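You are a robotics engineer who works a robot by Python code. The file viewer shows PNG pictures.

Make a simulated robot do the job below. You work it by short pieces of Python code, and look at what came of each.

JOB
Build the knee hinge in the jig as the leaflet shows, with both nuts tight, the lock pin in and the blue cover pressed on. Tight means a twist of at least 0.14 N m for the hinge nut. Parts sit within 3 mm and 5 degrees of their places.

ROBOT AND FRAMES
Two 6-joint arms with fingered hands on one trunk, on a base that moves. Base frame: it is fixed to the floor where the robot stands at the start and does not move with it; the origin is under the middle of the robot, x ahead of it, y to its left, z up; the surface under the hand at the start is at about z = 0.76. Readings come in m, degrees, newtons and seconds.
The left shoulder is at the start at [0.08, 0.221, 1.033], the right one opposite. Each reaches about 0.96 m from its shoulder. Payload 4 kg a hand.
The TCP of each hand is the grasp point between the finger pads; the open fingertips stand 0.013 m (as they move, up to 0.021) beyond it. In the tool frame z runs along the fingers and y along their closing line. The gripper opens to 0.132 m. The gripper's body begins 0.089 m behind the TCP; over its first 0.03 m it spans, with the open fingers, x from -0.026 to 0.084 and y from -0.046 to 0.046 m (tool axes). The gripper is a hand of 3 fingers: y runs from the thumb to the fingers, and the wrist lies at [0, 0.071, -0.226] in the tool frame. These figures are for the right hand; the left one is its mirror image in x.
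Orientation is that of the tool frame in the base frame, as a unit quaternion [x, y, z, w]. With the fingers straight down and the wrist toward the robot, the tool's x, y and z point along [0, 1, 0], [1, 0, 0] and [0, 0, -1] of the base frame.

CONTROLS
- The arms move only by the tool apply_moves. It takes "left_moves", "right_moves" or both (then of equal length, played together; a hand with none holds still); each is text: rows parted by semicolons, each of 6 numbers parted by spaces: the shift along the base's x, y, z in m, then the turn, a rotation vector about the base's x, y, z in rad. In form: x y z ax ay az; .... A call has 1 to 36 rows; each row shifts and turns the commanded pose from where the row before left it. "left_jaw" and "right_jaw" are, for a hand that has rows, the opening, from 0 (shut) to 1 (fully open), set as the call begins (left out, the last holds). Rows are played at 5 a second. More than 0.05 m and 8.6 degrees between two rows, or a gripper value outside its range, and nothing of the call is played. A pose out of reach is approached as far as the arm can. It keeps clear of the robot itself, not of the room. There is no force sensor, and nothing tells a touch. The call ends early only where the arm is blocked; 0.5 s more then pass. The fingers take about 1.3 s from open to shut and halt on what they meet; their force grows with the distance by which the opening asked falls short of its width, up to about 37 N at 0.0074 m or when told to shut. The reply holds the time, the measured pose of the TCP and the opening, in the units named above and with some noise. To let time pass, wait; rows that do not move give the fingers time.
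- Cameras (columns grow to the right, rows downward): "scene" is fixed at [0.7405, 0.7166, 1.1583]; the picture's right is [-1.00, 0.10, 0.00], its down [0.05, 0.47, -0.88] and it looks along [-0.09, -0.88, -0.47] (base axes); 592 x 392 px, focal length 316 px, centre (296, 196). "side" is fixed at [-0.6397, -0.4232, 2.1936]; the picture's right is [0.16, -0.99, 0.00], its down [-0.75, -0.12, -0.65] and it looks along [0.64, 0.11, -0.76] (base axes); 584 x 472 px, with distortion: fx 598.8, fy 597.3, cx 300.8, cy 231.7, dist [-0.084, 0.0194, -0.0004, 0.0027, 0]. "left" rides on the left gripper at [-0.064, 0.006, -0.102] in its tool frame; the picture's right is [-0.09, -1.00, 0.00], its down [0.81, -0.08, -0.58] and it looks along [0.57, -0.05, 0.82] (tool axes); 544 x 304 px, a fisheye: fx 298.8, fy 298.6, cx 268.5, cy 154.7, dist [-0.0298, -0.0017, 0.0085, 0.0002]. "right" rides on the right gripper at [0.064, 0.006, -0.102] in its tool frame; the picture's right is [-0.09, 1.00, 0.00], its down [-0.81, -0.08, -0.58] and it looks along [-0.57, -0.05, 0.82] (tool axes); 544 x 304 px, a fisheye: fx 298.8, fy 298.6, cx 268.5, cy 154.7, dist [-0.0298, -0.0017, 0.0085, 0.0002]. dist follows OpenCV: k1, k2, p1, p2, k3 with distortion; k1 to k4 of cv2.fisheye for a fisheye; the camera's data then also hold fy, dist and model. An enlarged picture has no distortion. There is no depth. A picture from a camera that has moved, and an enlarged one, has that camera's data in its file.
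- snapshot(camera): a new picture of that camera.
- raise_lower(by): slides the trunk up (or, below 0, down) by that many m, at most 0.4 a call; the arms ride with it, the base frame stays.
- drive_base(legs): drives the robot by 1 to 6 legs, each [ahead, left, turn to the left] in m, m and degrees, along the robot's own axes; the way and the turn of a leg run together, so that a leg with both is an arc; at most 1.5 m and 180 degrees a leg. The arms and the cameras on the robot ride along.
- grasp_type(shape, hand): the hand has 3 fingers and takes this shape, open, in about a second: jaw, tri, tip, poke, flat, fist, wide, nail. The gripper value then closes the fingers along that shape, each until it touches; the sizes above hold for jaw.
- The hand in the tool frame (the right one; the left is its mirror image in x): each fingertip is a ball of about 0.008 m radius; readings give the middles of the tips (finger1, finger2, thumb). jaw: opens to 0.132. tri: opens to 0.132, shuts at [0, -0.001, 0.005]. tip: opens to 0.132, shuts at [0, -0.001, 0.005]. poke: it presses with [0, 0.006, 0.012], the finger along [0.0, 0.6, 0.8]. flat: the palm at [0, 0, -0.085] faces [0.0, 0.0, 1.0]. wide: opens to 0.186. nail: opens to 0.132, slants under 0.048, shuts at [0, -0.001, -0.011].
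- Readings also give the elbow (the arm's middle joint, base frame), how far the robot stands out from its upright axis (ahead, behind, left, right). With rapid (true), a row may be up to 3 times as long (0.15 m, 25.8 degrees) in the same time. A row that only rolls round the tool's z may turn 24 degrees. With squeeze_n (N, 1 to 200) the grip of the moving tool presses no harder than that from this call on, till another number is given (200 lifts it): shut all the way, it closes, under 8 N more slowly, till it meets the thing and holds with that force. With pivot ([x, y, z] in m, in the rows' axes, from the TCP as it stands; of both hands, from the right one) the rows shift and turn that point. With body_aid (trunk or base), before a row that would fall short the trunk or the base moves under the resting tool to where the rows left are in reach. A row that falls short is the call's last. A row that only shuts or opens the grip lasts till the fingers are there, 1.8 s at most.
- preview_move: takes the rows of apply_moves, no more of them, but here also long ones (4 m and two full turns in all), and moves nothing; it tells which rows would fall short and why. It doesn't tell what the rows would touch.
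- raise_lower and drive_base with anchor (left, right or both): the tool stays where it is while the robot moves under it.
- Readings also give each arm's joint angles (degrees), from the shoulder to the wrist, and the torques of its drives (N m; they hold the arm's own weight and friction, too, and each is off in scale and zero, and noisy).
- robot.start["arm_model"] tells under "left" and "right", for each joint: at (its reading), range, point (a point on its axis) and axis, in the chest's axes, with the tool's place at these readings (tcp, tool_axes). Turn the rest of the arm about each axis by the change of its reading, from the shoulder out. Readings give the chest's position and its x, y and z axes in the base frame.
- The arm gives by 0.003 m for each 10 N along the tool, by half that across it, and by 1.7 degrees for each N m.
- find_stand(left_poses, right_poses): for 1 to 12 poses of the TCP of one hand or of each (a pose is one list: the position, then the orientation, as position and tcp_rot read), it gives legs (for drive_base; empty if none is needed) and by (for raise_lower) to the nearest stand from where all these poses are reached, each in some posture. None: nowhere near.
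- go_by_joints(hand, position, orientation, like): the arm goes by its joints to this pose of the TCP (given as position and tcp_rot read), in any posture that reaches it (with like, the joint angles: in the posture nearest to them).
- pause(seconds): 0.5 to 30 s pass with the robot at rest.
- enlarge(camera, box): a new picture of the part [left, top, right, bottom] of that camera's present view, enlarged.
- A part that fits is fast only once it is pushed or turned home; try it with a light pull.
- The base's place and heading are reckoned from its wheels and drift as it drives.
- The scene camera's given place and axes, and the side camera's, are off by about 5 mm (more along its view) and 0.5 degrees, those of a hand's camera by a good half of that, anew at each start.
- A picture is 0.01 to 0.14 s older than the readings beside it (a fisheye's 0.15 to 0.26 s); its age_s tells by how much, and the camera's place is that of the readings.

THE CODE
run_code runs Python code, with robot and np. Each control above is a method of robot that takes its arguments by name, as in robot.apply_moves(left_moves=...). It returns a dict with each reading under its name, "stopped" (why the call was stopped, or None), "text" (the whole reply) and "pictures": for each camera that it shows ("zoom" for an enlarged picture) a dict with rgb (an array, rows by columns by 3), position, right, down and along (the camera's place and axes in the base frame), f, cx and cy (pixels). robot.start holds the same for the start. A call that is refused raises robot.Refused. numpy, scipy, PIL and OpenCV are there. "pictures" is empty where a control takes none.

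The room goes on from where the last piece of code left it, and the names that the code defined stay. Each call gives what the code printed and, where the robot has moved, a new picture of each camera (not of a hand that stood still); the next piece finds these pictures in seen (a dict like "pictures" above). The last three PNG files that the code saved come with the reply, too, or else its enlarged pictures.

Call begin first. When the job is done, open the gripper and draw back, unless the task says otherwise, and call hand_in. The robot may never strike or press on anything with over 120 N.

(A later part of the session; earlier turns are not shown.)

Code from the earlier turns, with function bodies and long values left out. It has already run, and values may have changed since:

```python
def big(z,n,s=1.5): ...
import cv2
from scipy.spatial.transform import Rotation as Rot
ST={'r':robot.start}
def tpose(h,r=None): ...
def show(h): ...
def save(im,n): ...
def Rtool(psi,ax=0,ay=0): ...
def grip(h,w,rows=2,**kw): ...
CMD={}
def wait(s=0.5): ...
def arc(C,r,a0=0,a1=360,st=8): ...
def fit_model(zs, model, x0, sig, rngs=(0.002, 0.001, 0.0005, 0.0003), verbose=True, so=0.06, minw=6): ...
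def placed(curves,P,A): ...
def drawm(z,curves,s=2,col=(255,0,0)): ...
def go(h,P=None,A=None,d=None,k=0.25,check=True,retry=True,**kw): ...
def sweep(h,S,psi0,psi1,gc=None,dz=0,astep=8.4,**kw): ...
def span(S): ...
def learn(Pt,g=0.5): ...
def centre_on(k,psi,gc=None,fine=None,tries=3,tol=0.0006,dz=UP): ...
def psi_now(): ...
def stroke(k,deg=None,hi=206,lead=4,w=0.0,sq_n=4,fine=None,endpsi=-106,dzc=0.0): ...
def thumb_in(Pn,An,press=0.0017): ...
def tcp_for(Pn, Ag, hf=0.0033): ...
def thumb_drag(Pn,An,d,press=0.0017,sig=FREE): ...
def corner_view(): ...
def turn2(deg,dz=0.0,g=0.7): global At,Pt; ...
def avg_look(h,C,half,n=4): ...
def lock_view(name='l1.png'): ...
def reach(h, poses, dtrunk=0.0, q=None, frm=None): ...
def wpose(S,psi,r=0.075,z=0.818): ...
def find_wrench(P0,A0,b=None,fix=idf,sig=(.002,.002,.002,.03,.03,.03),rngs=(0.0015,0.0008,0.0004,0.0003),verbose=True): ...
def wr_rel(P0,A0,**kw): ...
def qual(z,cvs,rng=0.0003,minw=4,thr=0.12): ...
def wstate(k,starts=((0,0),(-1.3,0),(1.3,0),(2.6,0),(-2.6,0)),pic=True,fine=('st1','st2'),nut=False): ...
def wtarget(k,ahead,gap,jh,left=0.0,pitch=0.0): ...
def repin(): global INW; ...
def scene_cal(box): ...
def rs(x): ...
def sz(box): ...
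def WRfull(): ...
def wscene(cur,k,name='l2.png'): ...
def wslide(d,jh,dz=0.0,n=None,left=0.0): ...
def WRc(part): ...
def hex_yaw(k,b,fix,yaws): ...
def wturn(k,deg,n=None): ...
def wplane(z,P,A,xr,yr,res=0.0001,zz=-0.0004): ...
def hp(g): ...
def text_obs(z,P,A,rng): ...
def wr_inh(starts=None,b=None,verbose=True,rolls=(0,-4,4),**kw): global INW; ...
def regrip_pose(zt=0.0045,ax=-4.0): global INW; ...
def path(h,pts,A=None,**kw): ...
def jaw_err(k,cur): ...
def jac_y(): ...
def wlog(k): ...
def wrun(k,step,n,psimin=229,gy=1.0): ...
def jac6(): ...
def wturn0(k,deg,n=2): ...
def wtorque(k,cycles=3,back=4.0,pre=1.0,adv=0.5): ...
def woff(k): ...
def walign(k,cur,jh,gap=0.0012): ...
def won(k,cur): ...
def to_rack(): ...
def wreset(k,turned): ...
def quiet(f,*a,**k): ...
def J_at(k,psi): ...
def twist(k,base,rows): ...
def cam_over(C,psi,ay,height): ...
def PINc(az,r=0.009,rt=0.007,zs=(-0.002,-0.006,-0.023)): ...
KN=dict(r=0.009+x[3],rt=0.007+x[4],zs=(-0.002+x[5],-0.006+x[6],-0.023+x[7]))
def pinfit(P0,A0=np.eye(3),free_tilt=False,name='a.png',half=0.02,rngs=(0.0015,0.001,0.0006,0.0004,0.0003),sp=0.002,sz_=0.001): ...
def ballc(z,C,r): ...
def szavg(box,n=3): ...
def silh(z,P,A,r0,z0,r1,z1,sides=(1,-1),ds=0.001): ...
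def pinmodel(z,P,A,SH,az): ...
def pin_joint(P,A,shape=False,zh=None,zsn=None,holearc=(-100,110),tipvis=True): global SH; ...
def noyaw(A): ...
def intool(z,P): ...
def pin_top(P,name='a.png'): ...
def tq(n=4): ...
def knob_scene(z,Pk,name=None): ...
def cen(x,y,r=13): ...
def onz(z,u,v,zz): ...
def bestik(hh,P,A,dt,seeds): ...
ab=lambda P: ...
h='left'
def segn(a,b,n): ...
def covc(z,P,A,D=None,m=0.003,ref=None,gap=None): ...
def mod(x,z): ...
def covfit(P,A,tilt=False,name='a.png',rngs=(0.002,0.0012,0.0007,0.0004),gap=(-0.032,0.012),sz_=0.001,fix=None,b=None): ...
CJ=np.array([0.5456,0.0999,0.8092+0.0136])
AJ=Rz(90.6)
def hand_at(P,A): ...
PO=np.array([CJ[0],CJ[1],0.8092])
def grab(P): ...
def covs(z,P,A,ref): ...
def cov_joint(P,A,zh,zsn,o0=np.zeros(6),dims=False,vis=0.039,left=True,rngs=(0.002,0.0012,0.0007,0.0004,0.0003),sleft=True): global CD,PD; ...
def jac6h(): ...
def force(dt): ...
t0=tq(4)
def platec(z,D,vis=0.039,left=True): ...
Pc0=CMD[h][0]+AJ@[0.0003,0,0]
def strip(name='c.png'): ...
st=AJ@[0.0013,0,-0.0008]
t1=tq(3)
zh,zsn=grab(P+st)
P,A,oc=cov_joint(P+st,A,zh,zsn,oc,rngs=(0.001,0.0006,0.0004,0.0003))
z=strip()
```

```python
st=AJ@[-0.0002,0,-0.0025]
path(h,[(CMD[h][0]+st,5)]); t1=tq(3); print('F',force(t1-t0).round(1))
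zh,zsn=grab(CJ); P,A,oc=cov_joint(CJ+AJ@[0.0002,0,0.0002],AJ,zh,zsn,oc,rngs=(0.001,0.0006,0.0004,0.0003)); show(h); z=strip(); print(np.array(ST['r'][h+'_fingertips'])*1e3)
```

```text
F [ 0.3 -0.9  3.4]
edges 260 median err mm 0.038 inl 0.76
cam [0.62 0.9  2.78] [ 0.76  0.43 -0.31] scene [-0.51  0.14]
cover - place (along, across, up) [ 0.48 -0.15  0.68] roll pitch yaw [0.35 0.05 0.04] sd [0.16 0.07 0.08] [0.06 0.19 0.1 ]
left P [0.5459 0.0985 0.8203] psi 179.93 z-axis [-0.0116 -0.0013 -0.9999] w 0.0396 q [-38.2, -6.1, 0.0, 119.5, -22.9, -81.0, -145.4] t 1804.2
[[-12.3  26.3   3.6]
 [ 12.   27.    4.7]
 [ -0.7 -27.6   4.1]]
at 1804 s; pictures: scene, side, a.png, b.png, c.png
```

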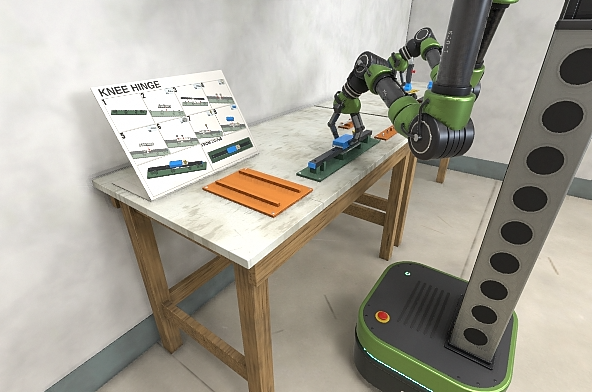

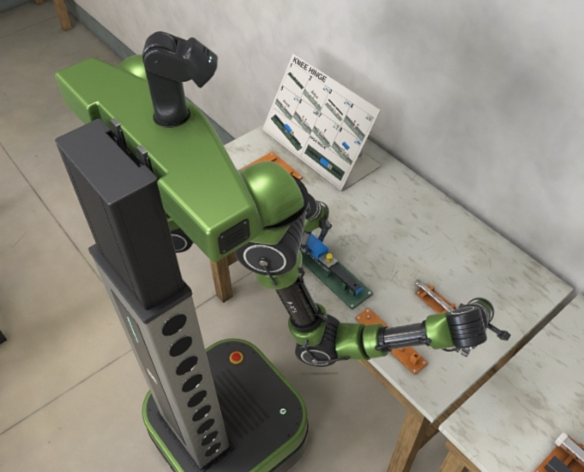

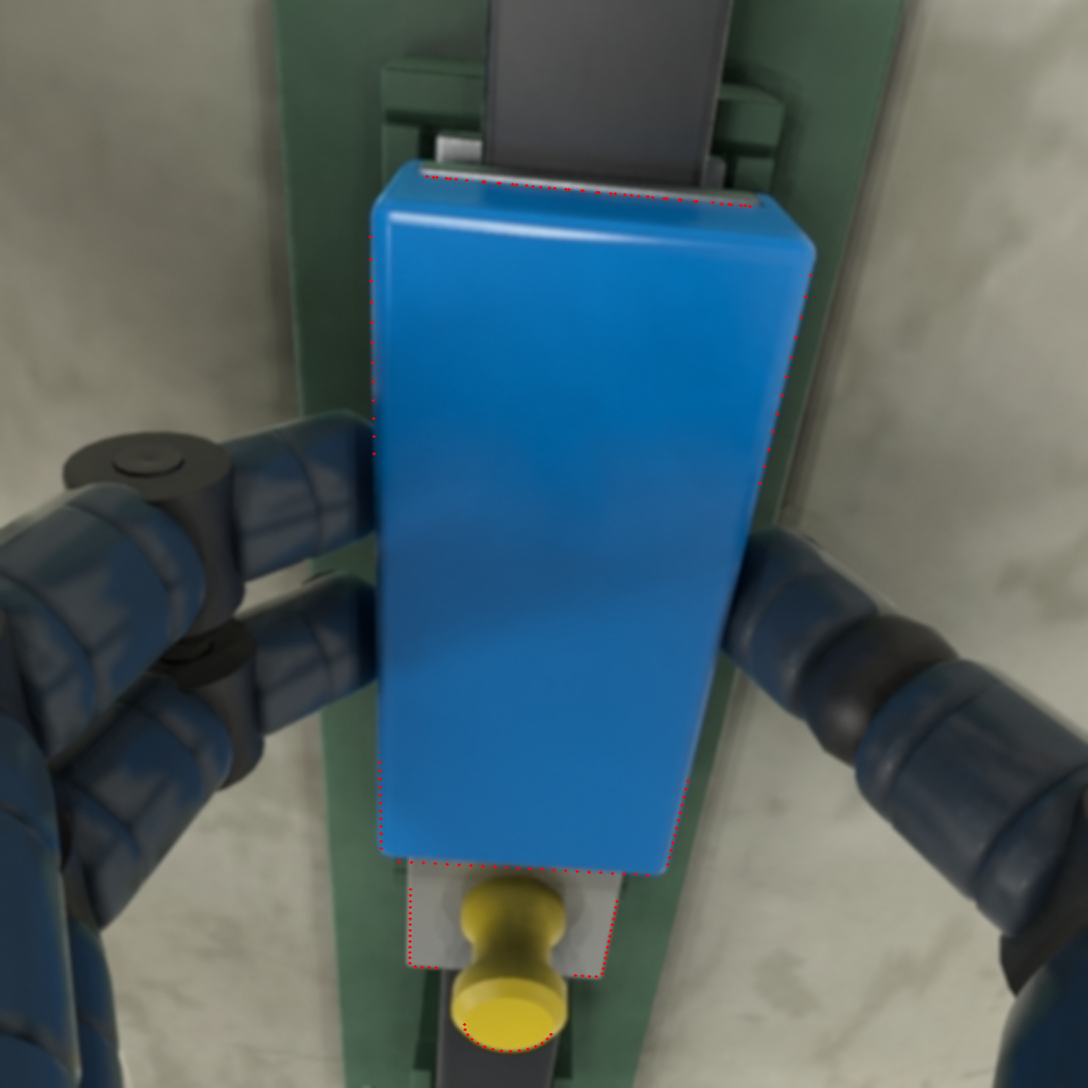

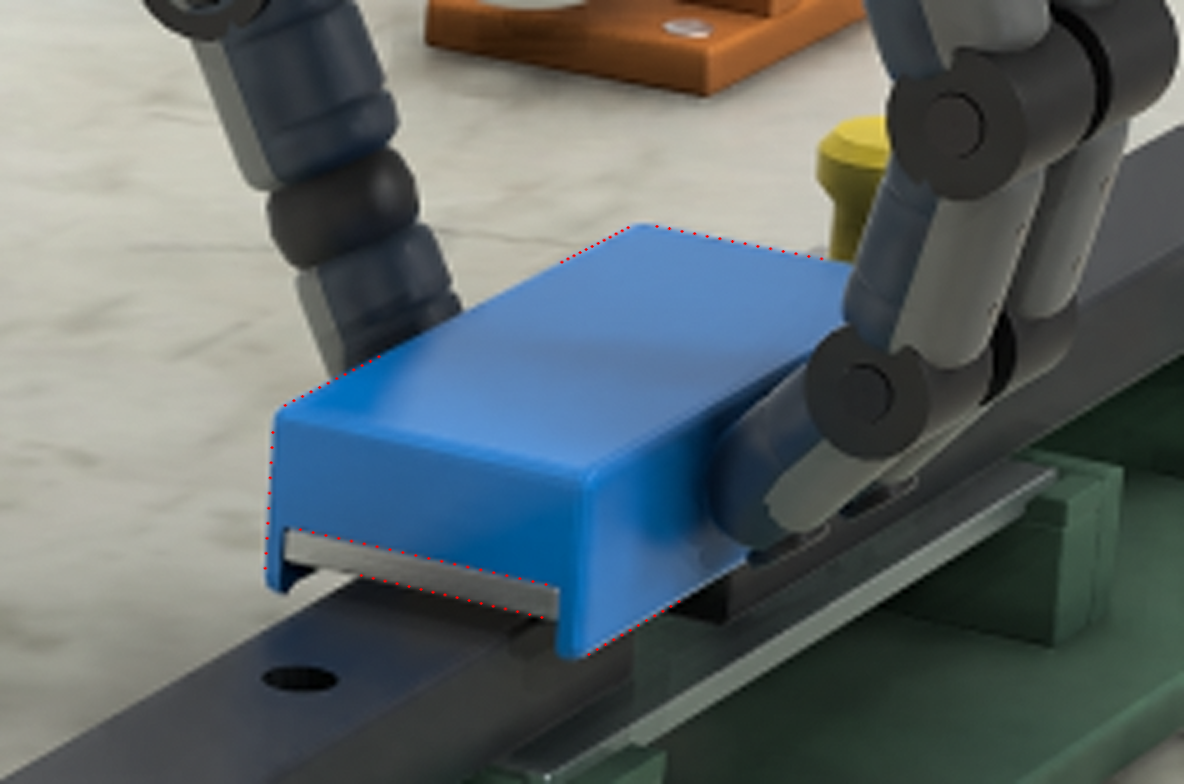

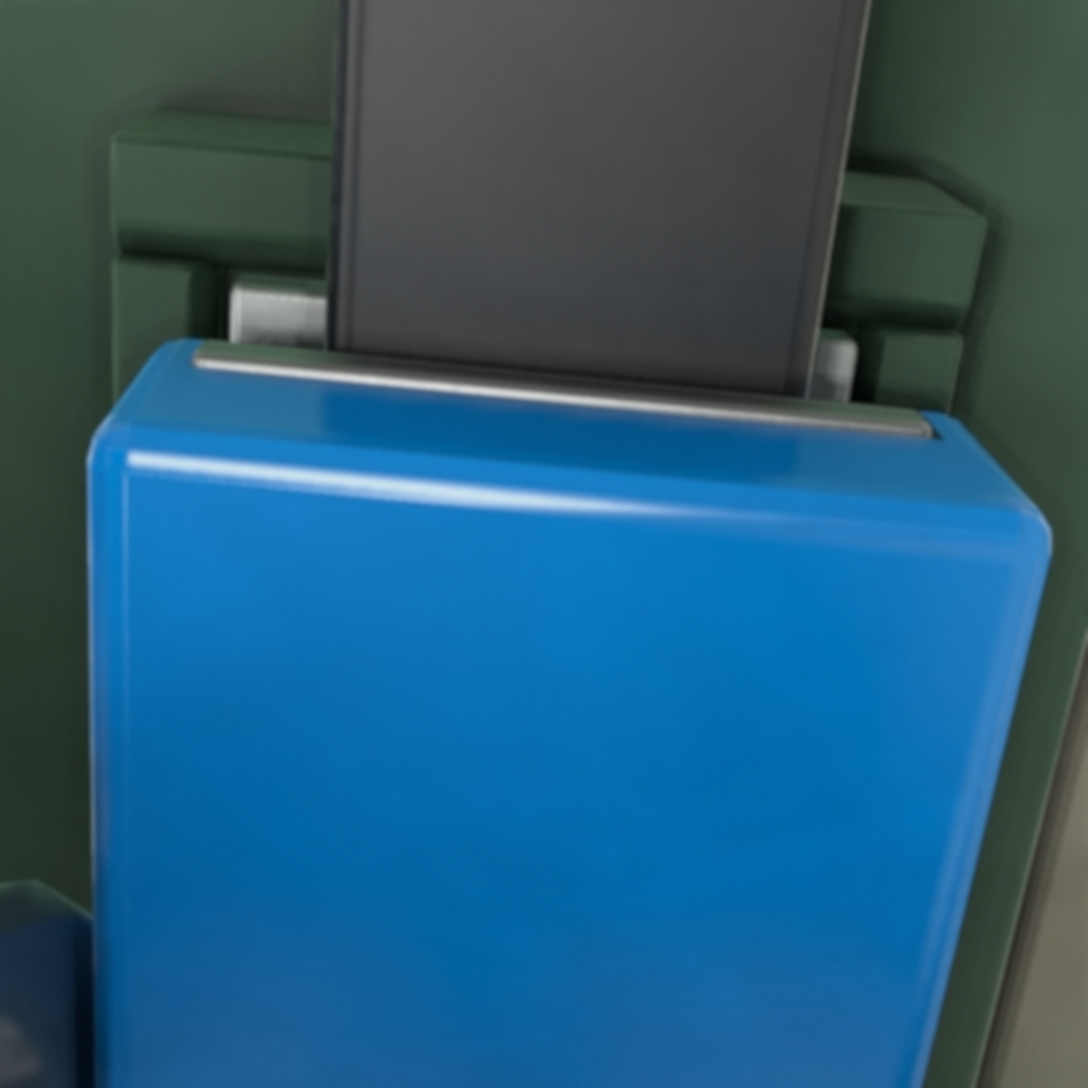

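```python
Pseat=CMD[h][0].copy(); Aseat=CMD[h][1].copy()
path(h,[(Pseat+[0,0,0.0012],2)])
grip(h,0.056,rows=4,squeeze_n=8); wait(0.5)
path(h,[(Pseat+[0,0,0.034],6)]); 
grip(h,0.008,rows=6,squeeze_n=200); wait(0.5); tp=np.array(ST['r'][h+'_fingertips']); print(tp*1e3)
zc0=szavg([324,126,364,154],6); big(zc0,'a.png',2)
Apr=Rtool(180.6,-2.0)
Ppr=np.array([Pseat[0],Pseat[1],0])+[0,0,CJ[2]+0.0007+0.0165+0.0012]-Apr@[0,0.003,0]*[1,1,0]
go(h,Ppr+[0,0,0.003],Apr); wait(0.5); show(h); big(szavg([324,122,364,150],3),'b.png',2)
```

```text
[[-11.9  12.3   5.7]
 [ 12.3  11.3   4.9]
 [ -0.3 -13.5   3.2]]
left P [0.5488 0.1001 0.8444] psi 180.44 z-axis [-0.0321 -0.0031 -0.9995] w 0.0076 q [-37.5, -4.0, 0.0, 121.8, -21.9, -85.9, -147.4] t 1812.9
at 1813 s; pictures: scene, left, side, a.png, b.png
```

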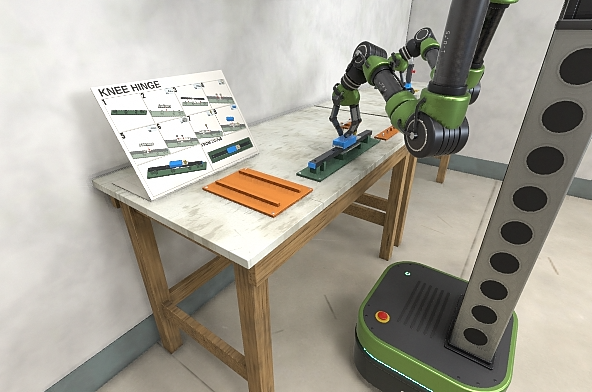

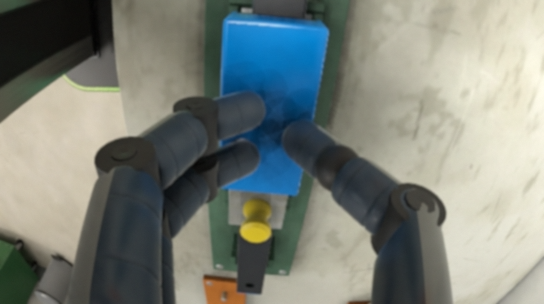

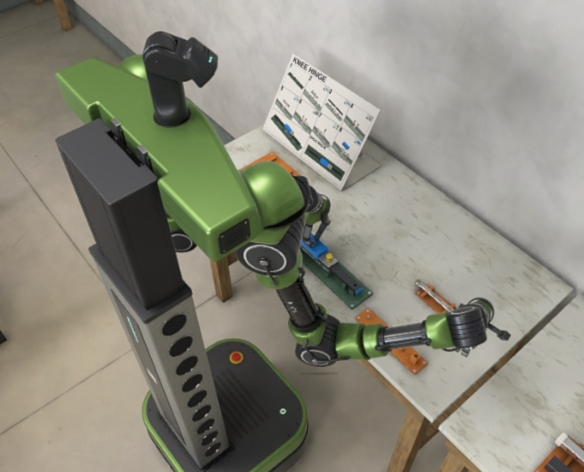

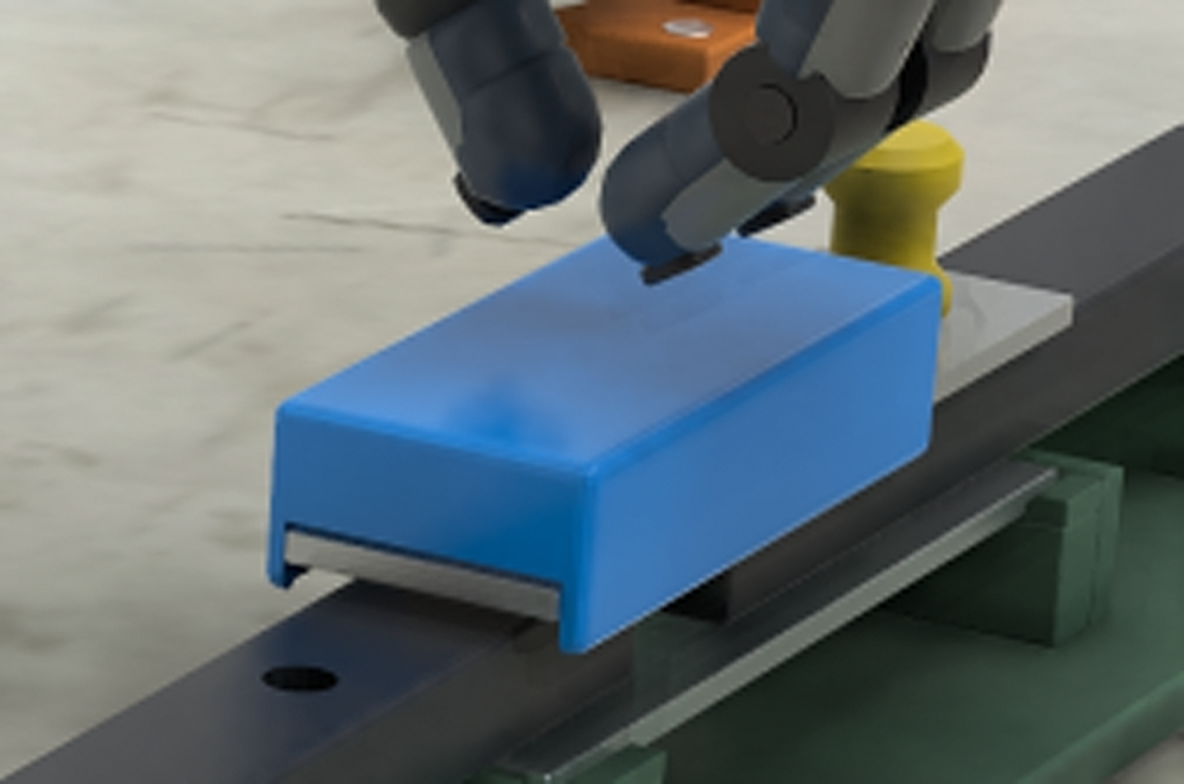

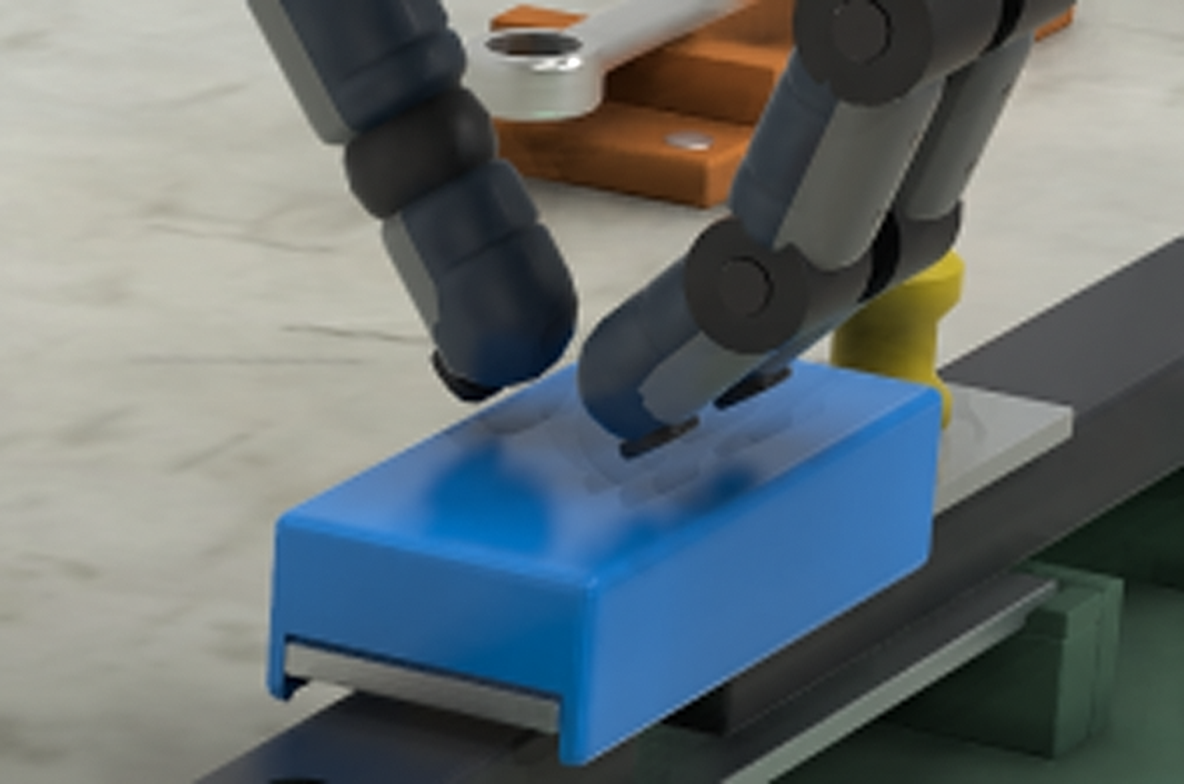

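```python
def cov_scene(z,x0=None,name=None):
    ref=(CJ,AJ)
    def mod(x,z):
        cv=covc(z,CJ+AJ@np.array([x[0],0,x[1]]),AJ@Rot.from_rotvec([0,x[2],0]).as_matrix(),ref=ref,gap=(-0.025,0.02))
        cv=[cv[i] for i in(0,1,4,6,7)]+[(cv[5][0][-6:],cv[5][1][-6:])]; o=z['right']*(-0.00074+x[3])+z['down']*0.0002
        return [(p+o,t) for p,t in cv]
    x,sd=fit_model([z],mod,np.zeros(4) if x0 is None else x0,[0.0005,0.002,0.02,0.0002],(0.0012,0.0007,0.0004),minw=4,verbose=False)
    print('cover along %.2f up %.2f pitch %.2f'%(x[0]*1e3,x[1]*1e3,np.degrees(x[2])),'lat %.2f'%(x[3]*1e3))
    if name: save(drawm(z,mod(x,z),2),name)
    return x
cov_scene(zc0)
Ppr=Ppr+[-0.0015,0,0]
go(h,Ppr+[0,0,0.002],Apr,jaw=0.002/0.132); wait(1); path(h,[(Ppr+[0,0,0.001],2)]); t0=tq(3); print(np.array(ST['r'][h+'_fingertips'])*1e3)
ims=[]
for dz in(0.003,0.006):
    path(h,[(Ppr-[0,0,dz],5)]); t1=tq(3); print(dz,'F',force(t1-t0).round(1),(np.array(ST['r'][h+'_fingertips'])[:,1:]*1e3).ravel(),tpose(h)[0])
    z=szavg([324,126,364,154],4); cov_scene(z); ims.append(z)
big(ims[0],'a.png',2); big(ims[1],'b.png',2)
```

```text
cover along -0.18 up 1.34 pitch 0.20 lat 0.02
[[-12.3  -3.2   1.9]
 [ 11.8  -4.1   3. ]
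 [ -0.3   6.1  -1.7]]
0.003 F [ 0.1 -0.1 -0. ] [-3.7  2.5 -3.2  2.1  5.1 -1.3] [0.5476 0.098  0.8383]
cover along -0.18 up 1.34 pitch 0.20 lat 0.02
0.006 F [ 0.6 -1.5  4.1] [-3.7  1.1 -3.   2.7  5.5 -0.6] [0.5486 0.0982 0.836 ]
cover along -0.18 up 1.34 pitch 0.19 lat 0.02
at 1824 s; pictures: scene, left, side, a.png, b.png
```

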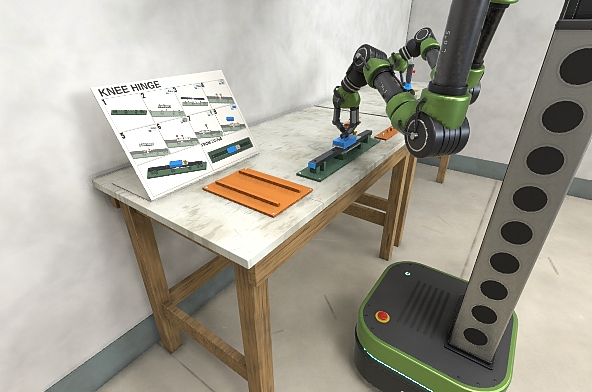

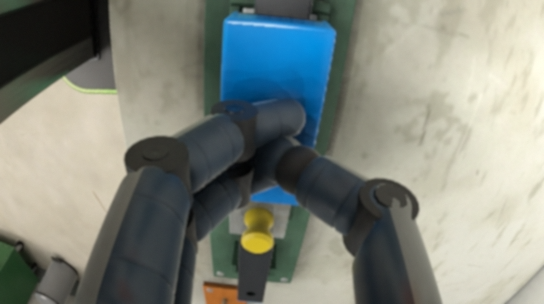

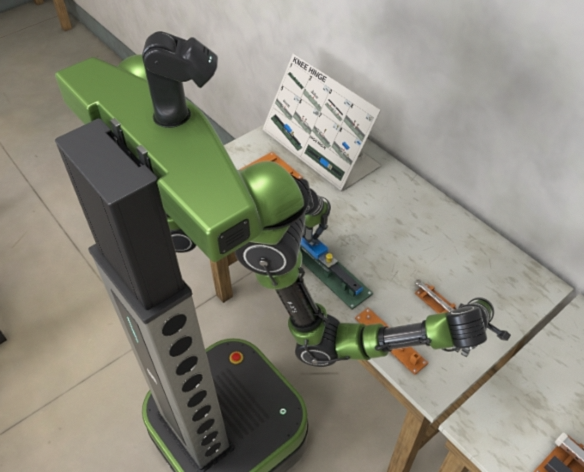

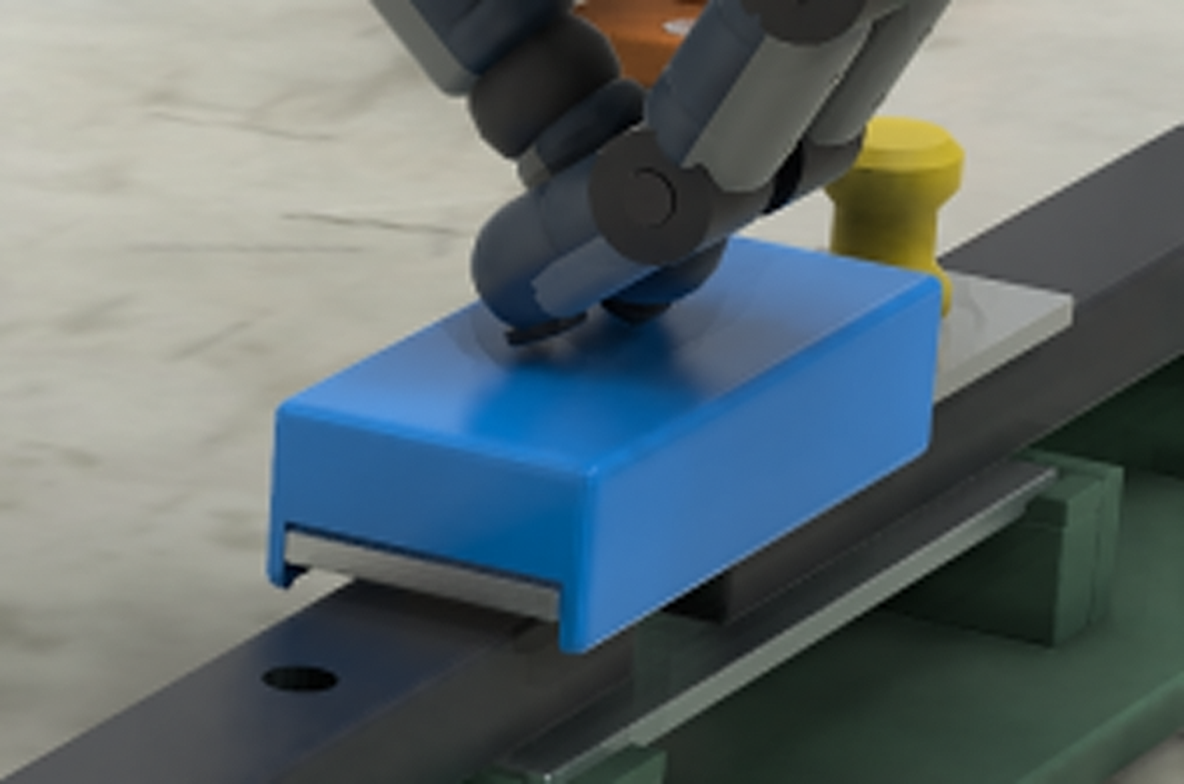

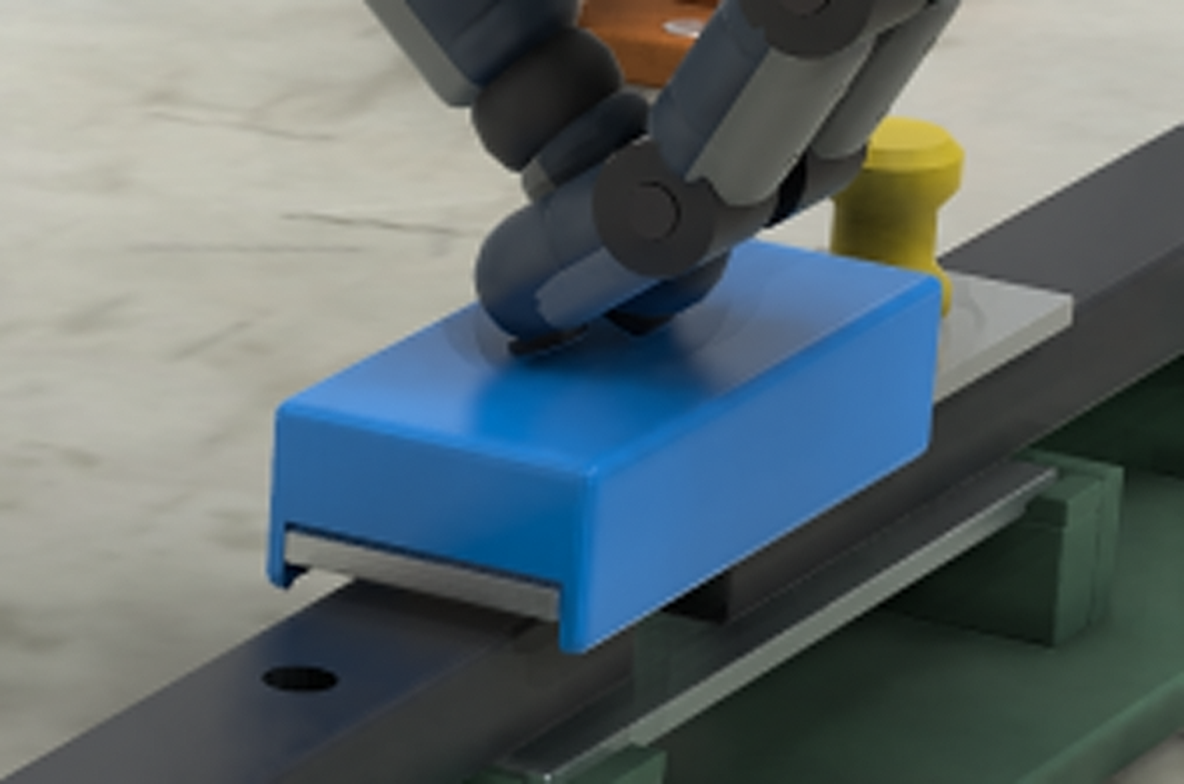

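```python
ims=[]
for dz in(0.009,0.012,0.015):
    path(h,[(Ppr-[0,0,dz],5)]); t1=tq(3); F=force(t1-t0); print(dz,'F',F.round(1),(np.array(ST['r'][h+'_fingertips'])[:,1:]*1e3).ravel(),tpose(h)[0],ST['r']['stopped'])
    z=szavg([324,126,364,154],4); cov_scene(z); ims.append(z)
    if F[2]>22: break
big(ims[0],'a.png',2); big(ims[-1],'b.png',2)
```

```text
0.009 F [-1.  -1.8  8.6] [-3.2  1.3 -3.6  1.   6.1 -0.7] [0.5484 0.0982 0.8355] None
cover along -0.17 up 1.34 pitch 0.23 lat 0.00
!! off [-0.5738 -1.708   6.0996] None
0.012 F [-0.2 -4.2 14. ] [-5.4 -0.8 -5.1  0.4  7.4 -2.3] [0.5465 0.0986 0.8344] None
cover along -0.12 up 1.35 pitch 0.25 lat -0.02
!! off [-0.8919 -1.1896  7.7996] None
0.015 F [ 2.7 -7.4 18.4] [-5.4 -0.8 -5.1  0.4  7.4 -2.3] [0.5464 0.0985 0.8341] None
cover along -0.12 up 1.39 pitch 0.28 lat -0.04
at 1836 s; pictures: scene, side, a.png, b.png
```

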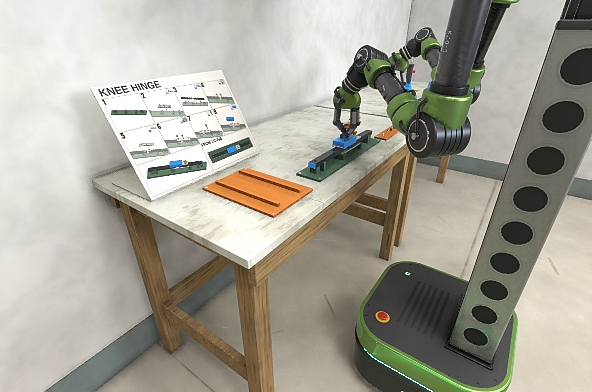

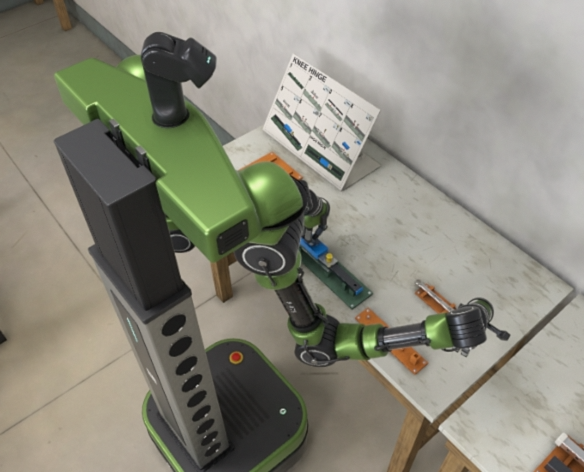

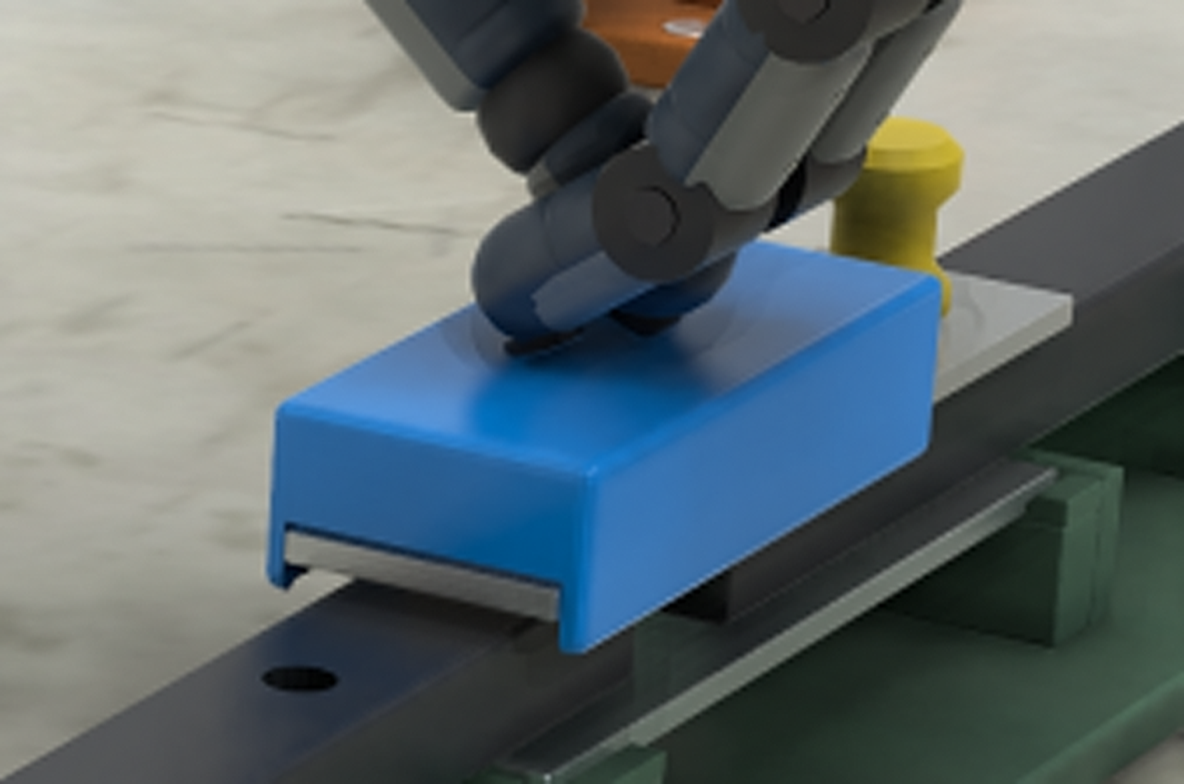

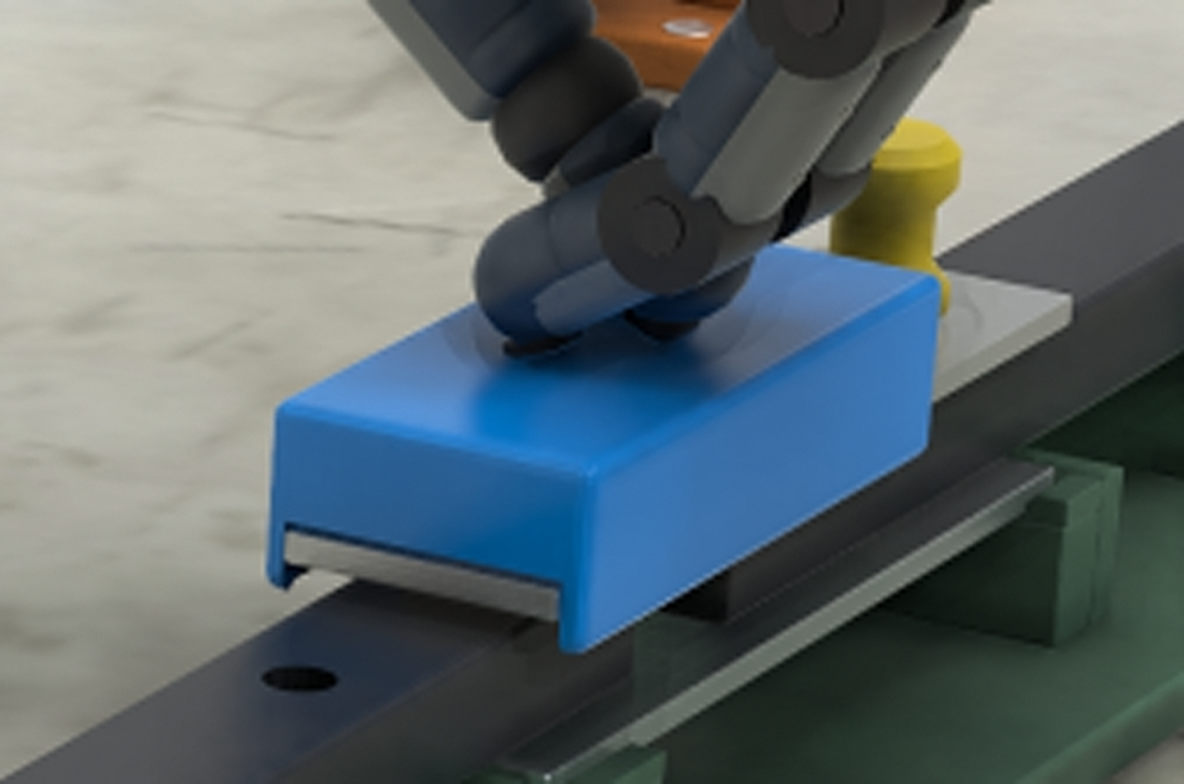

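```python
path(h,[(Ppr-[0,0,0.003],5),(Ppr+[0,0,0.016],5)]); wait(0.5)
grip(h,0.056,rows=7,squeeze_n=200); wait(0.5)
z=szavg([324,126,364,154],5); cov_scene(z,name='a.png')
go(h,Pseat+[0,0,0.03],Aseat); path(h,[(Pseat+[0,0,0.0028],6)]); wait(0.5); show(h); print(np.array(ST['r'][h+'_fingertips'])*1e3)
z=szavg([324,126,364,154],4); big(z,'b.png',2)
zh=avg_look(h,CJ-[0,0,0.012],0.05,n=2); zh['rgb']=zh['rgb'].astype(np.uint8); big(zh,'c.png',2)
```

```text
cover along -0.18 up 1.39 pitch 0.29 lat -0.02
left P [0.5474 0.0992 0.821 ] psi 179.92 z-axis [-0.0167 -0.0078 -0.9998] w 0.0555 q [-38.0, -6.1, 0.0, 119.7, -22.5, -81.3, -145.6] t 1846.8
[[-12.3  35.    5. ]
 [ 12.6  35.7   5.1]
 [ -0.5 -37.3   3.8]]
at 1847 s; pictures: scene, left, side, a.png, b.png, c.png
```

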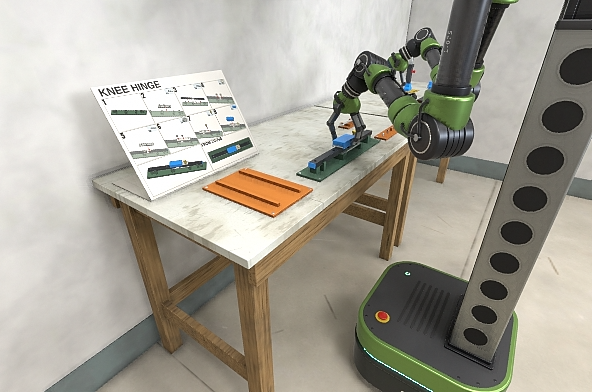

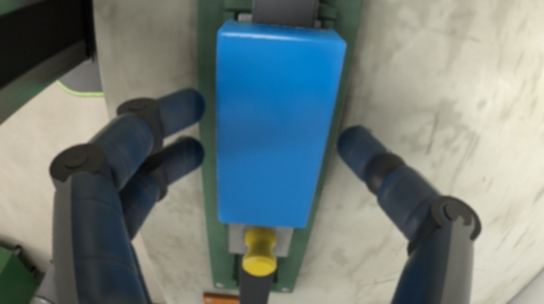

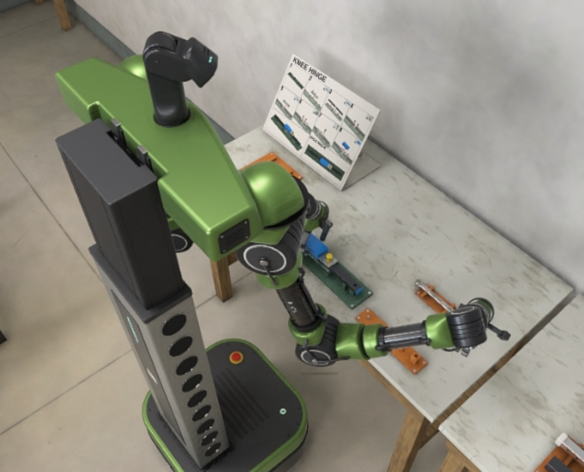

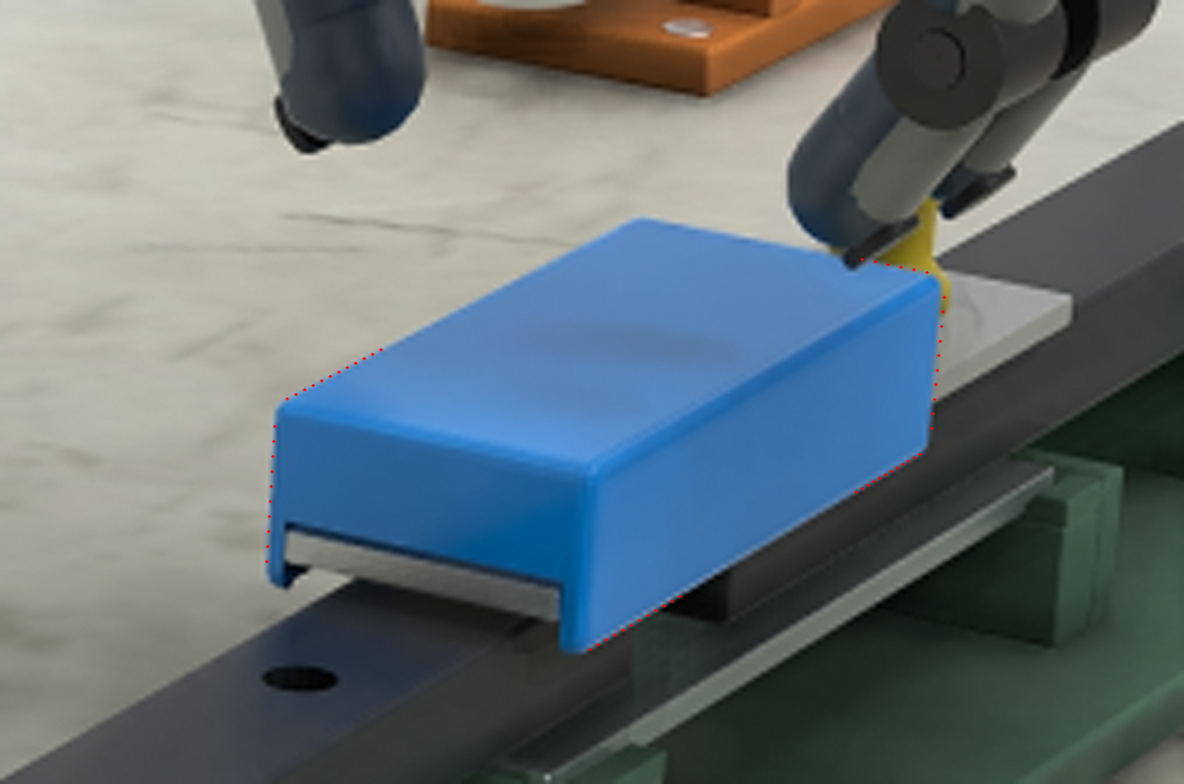

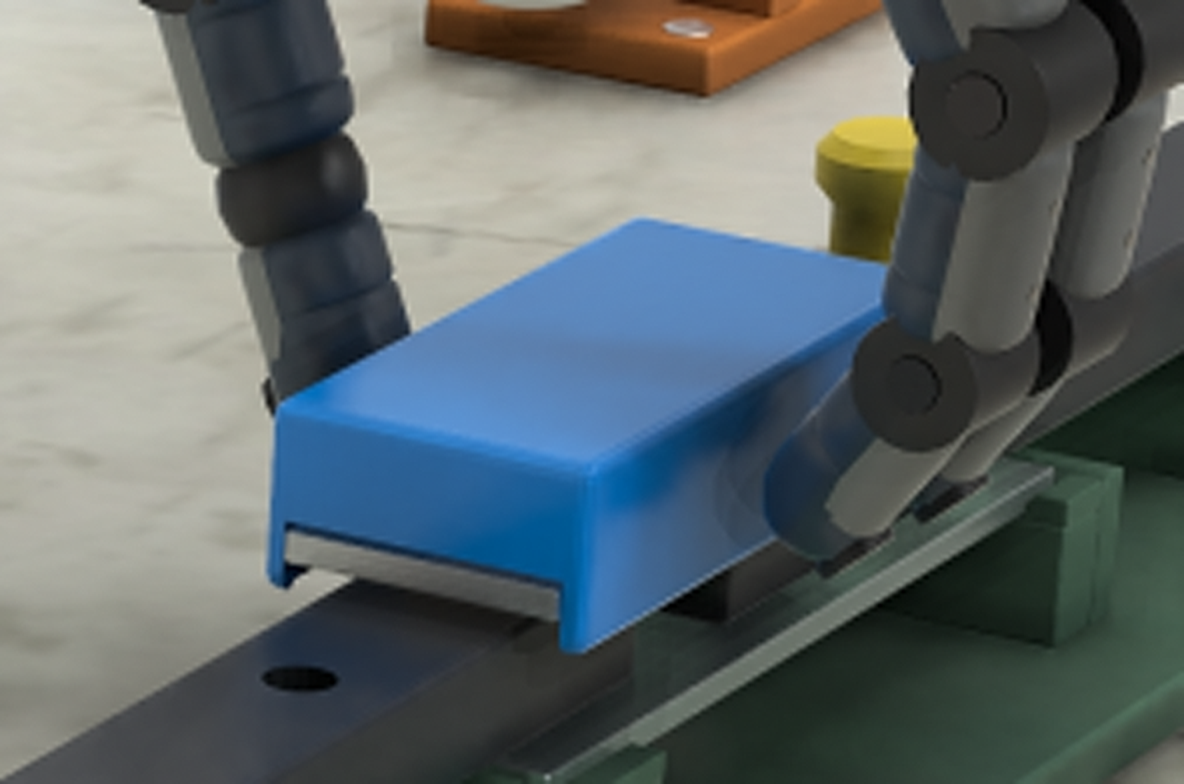

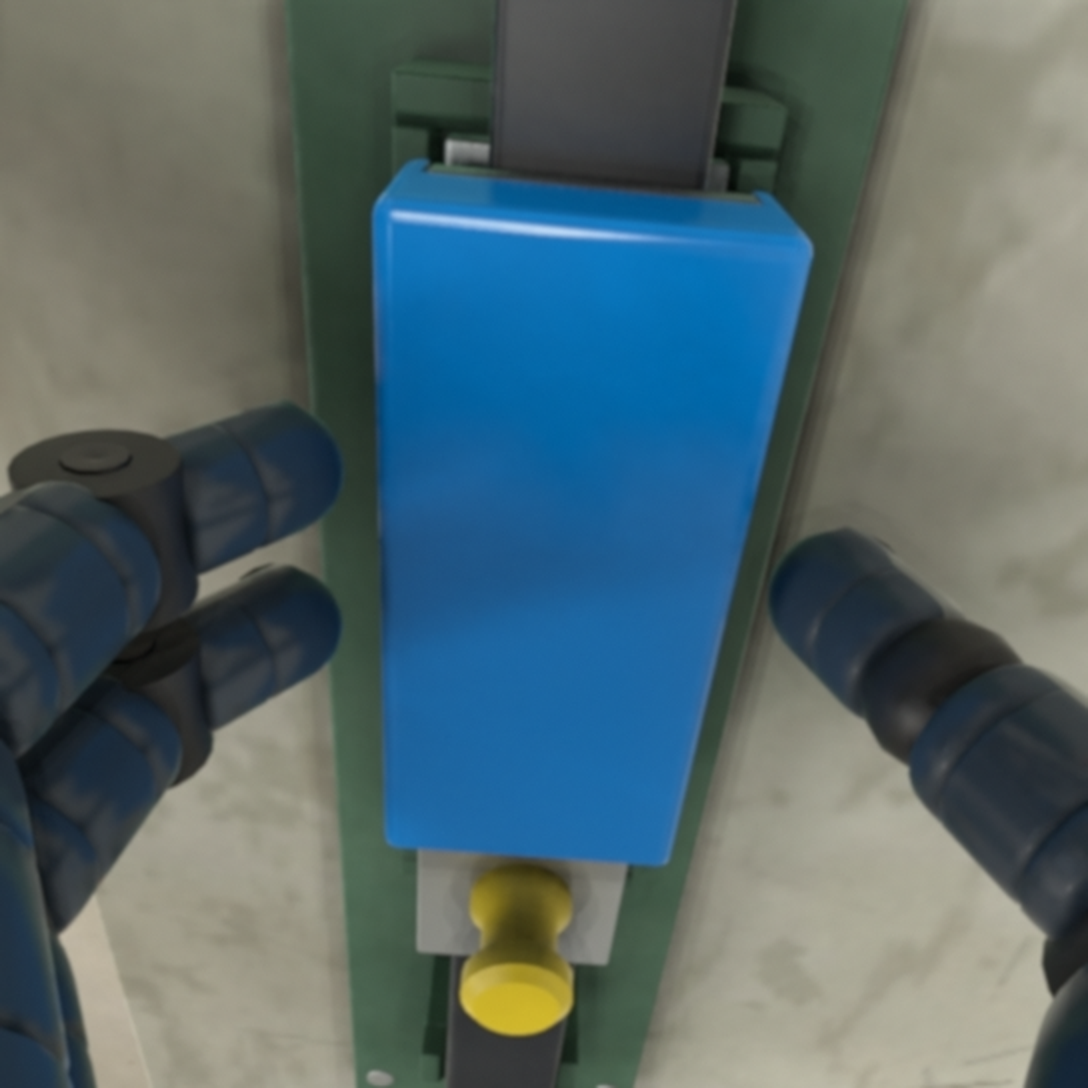

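```python
z0=szavg([322,126,362,154],6)
grip(h,0.030,rows=5,squeeze_n=4); wait(1.0); print(ST['r']['left_width']); t0=tq(4)
z1=szavg([322,126,362,154],6); P1=CMD[h][0].copy()
path(h,[(P1+[0,0,0.0015],3)]); t1=tq(4); print('F',force(t1-t0).round(1))
z2=szavg([322,126,362,154],6)
def shift(za,zb,box):
    a,b=[cv2.cvtColor(z['rgb'],cv2.COLOR_RGB2GRAY).astype(np.float32)[box[1]//2:box[3]//2,box[0]//2:box[2]//2] for z in(za,zb)]
    M=np.eye(2,3,dtype=np.float32); cc,M=cv2.findTransformECC(a,b,M,cv2.MOTION_TRANSLATION,(3,100,1e-6),None,3); return (M[:,2]*[1,-1]/4.55).round(2)
BX=dict(cover_left=(300,370,470,470),cover_notch=(310,510,470,600),cover_skirt=(590,590,700,670),finger=(850,330,1020,450),barhole=(290,640,420,710))
for k,bx in BX.items(): print(k,'grip',shift(z0,z1,bx),'pull',shift(z1,z2,bx))
big(z1,'a.png',2); big(z2,'b.png',2)
```

```text
0.0384
F [ 1.4  0.9 -3.2]
cover_left grip [ 1.09 -3.4 ] pull [ 0.14 -0.01]
cover_notch grip [ 0.01 -0.  ] pull [0.1  0.01]
cover_skirt grip [0.03 0.02] pull [0.12 0.01]
finger grip [-5.1  -0.36] pull [0.31 0.5 ]
barhole grip [ 0.02 -0.  ] pull [0.09 0.01]
at 1854 s; pictures: scene, left, side, a.png, b.png
```

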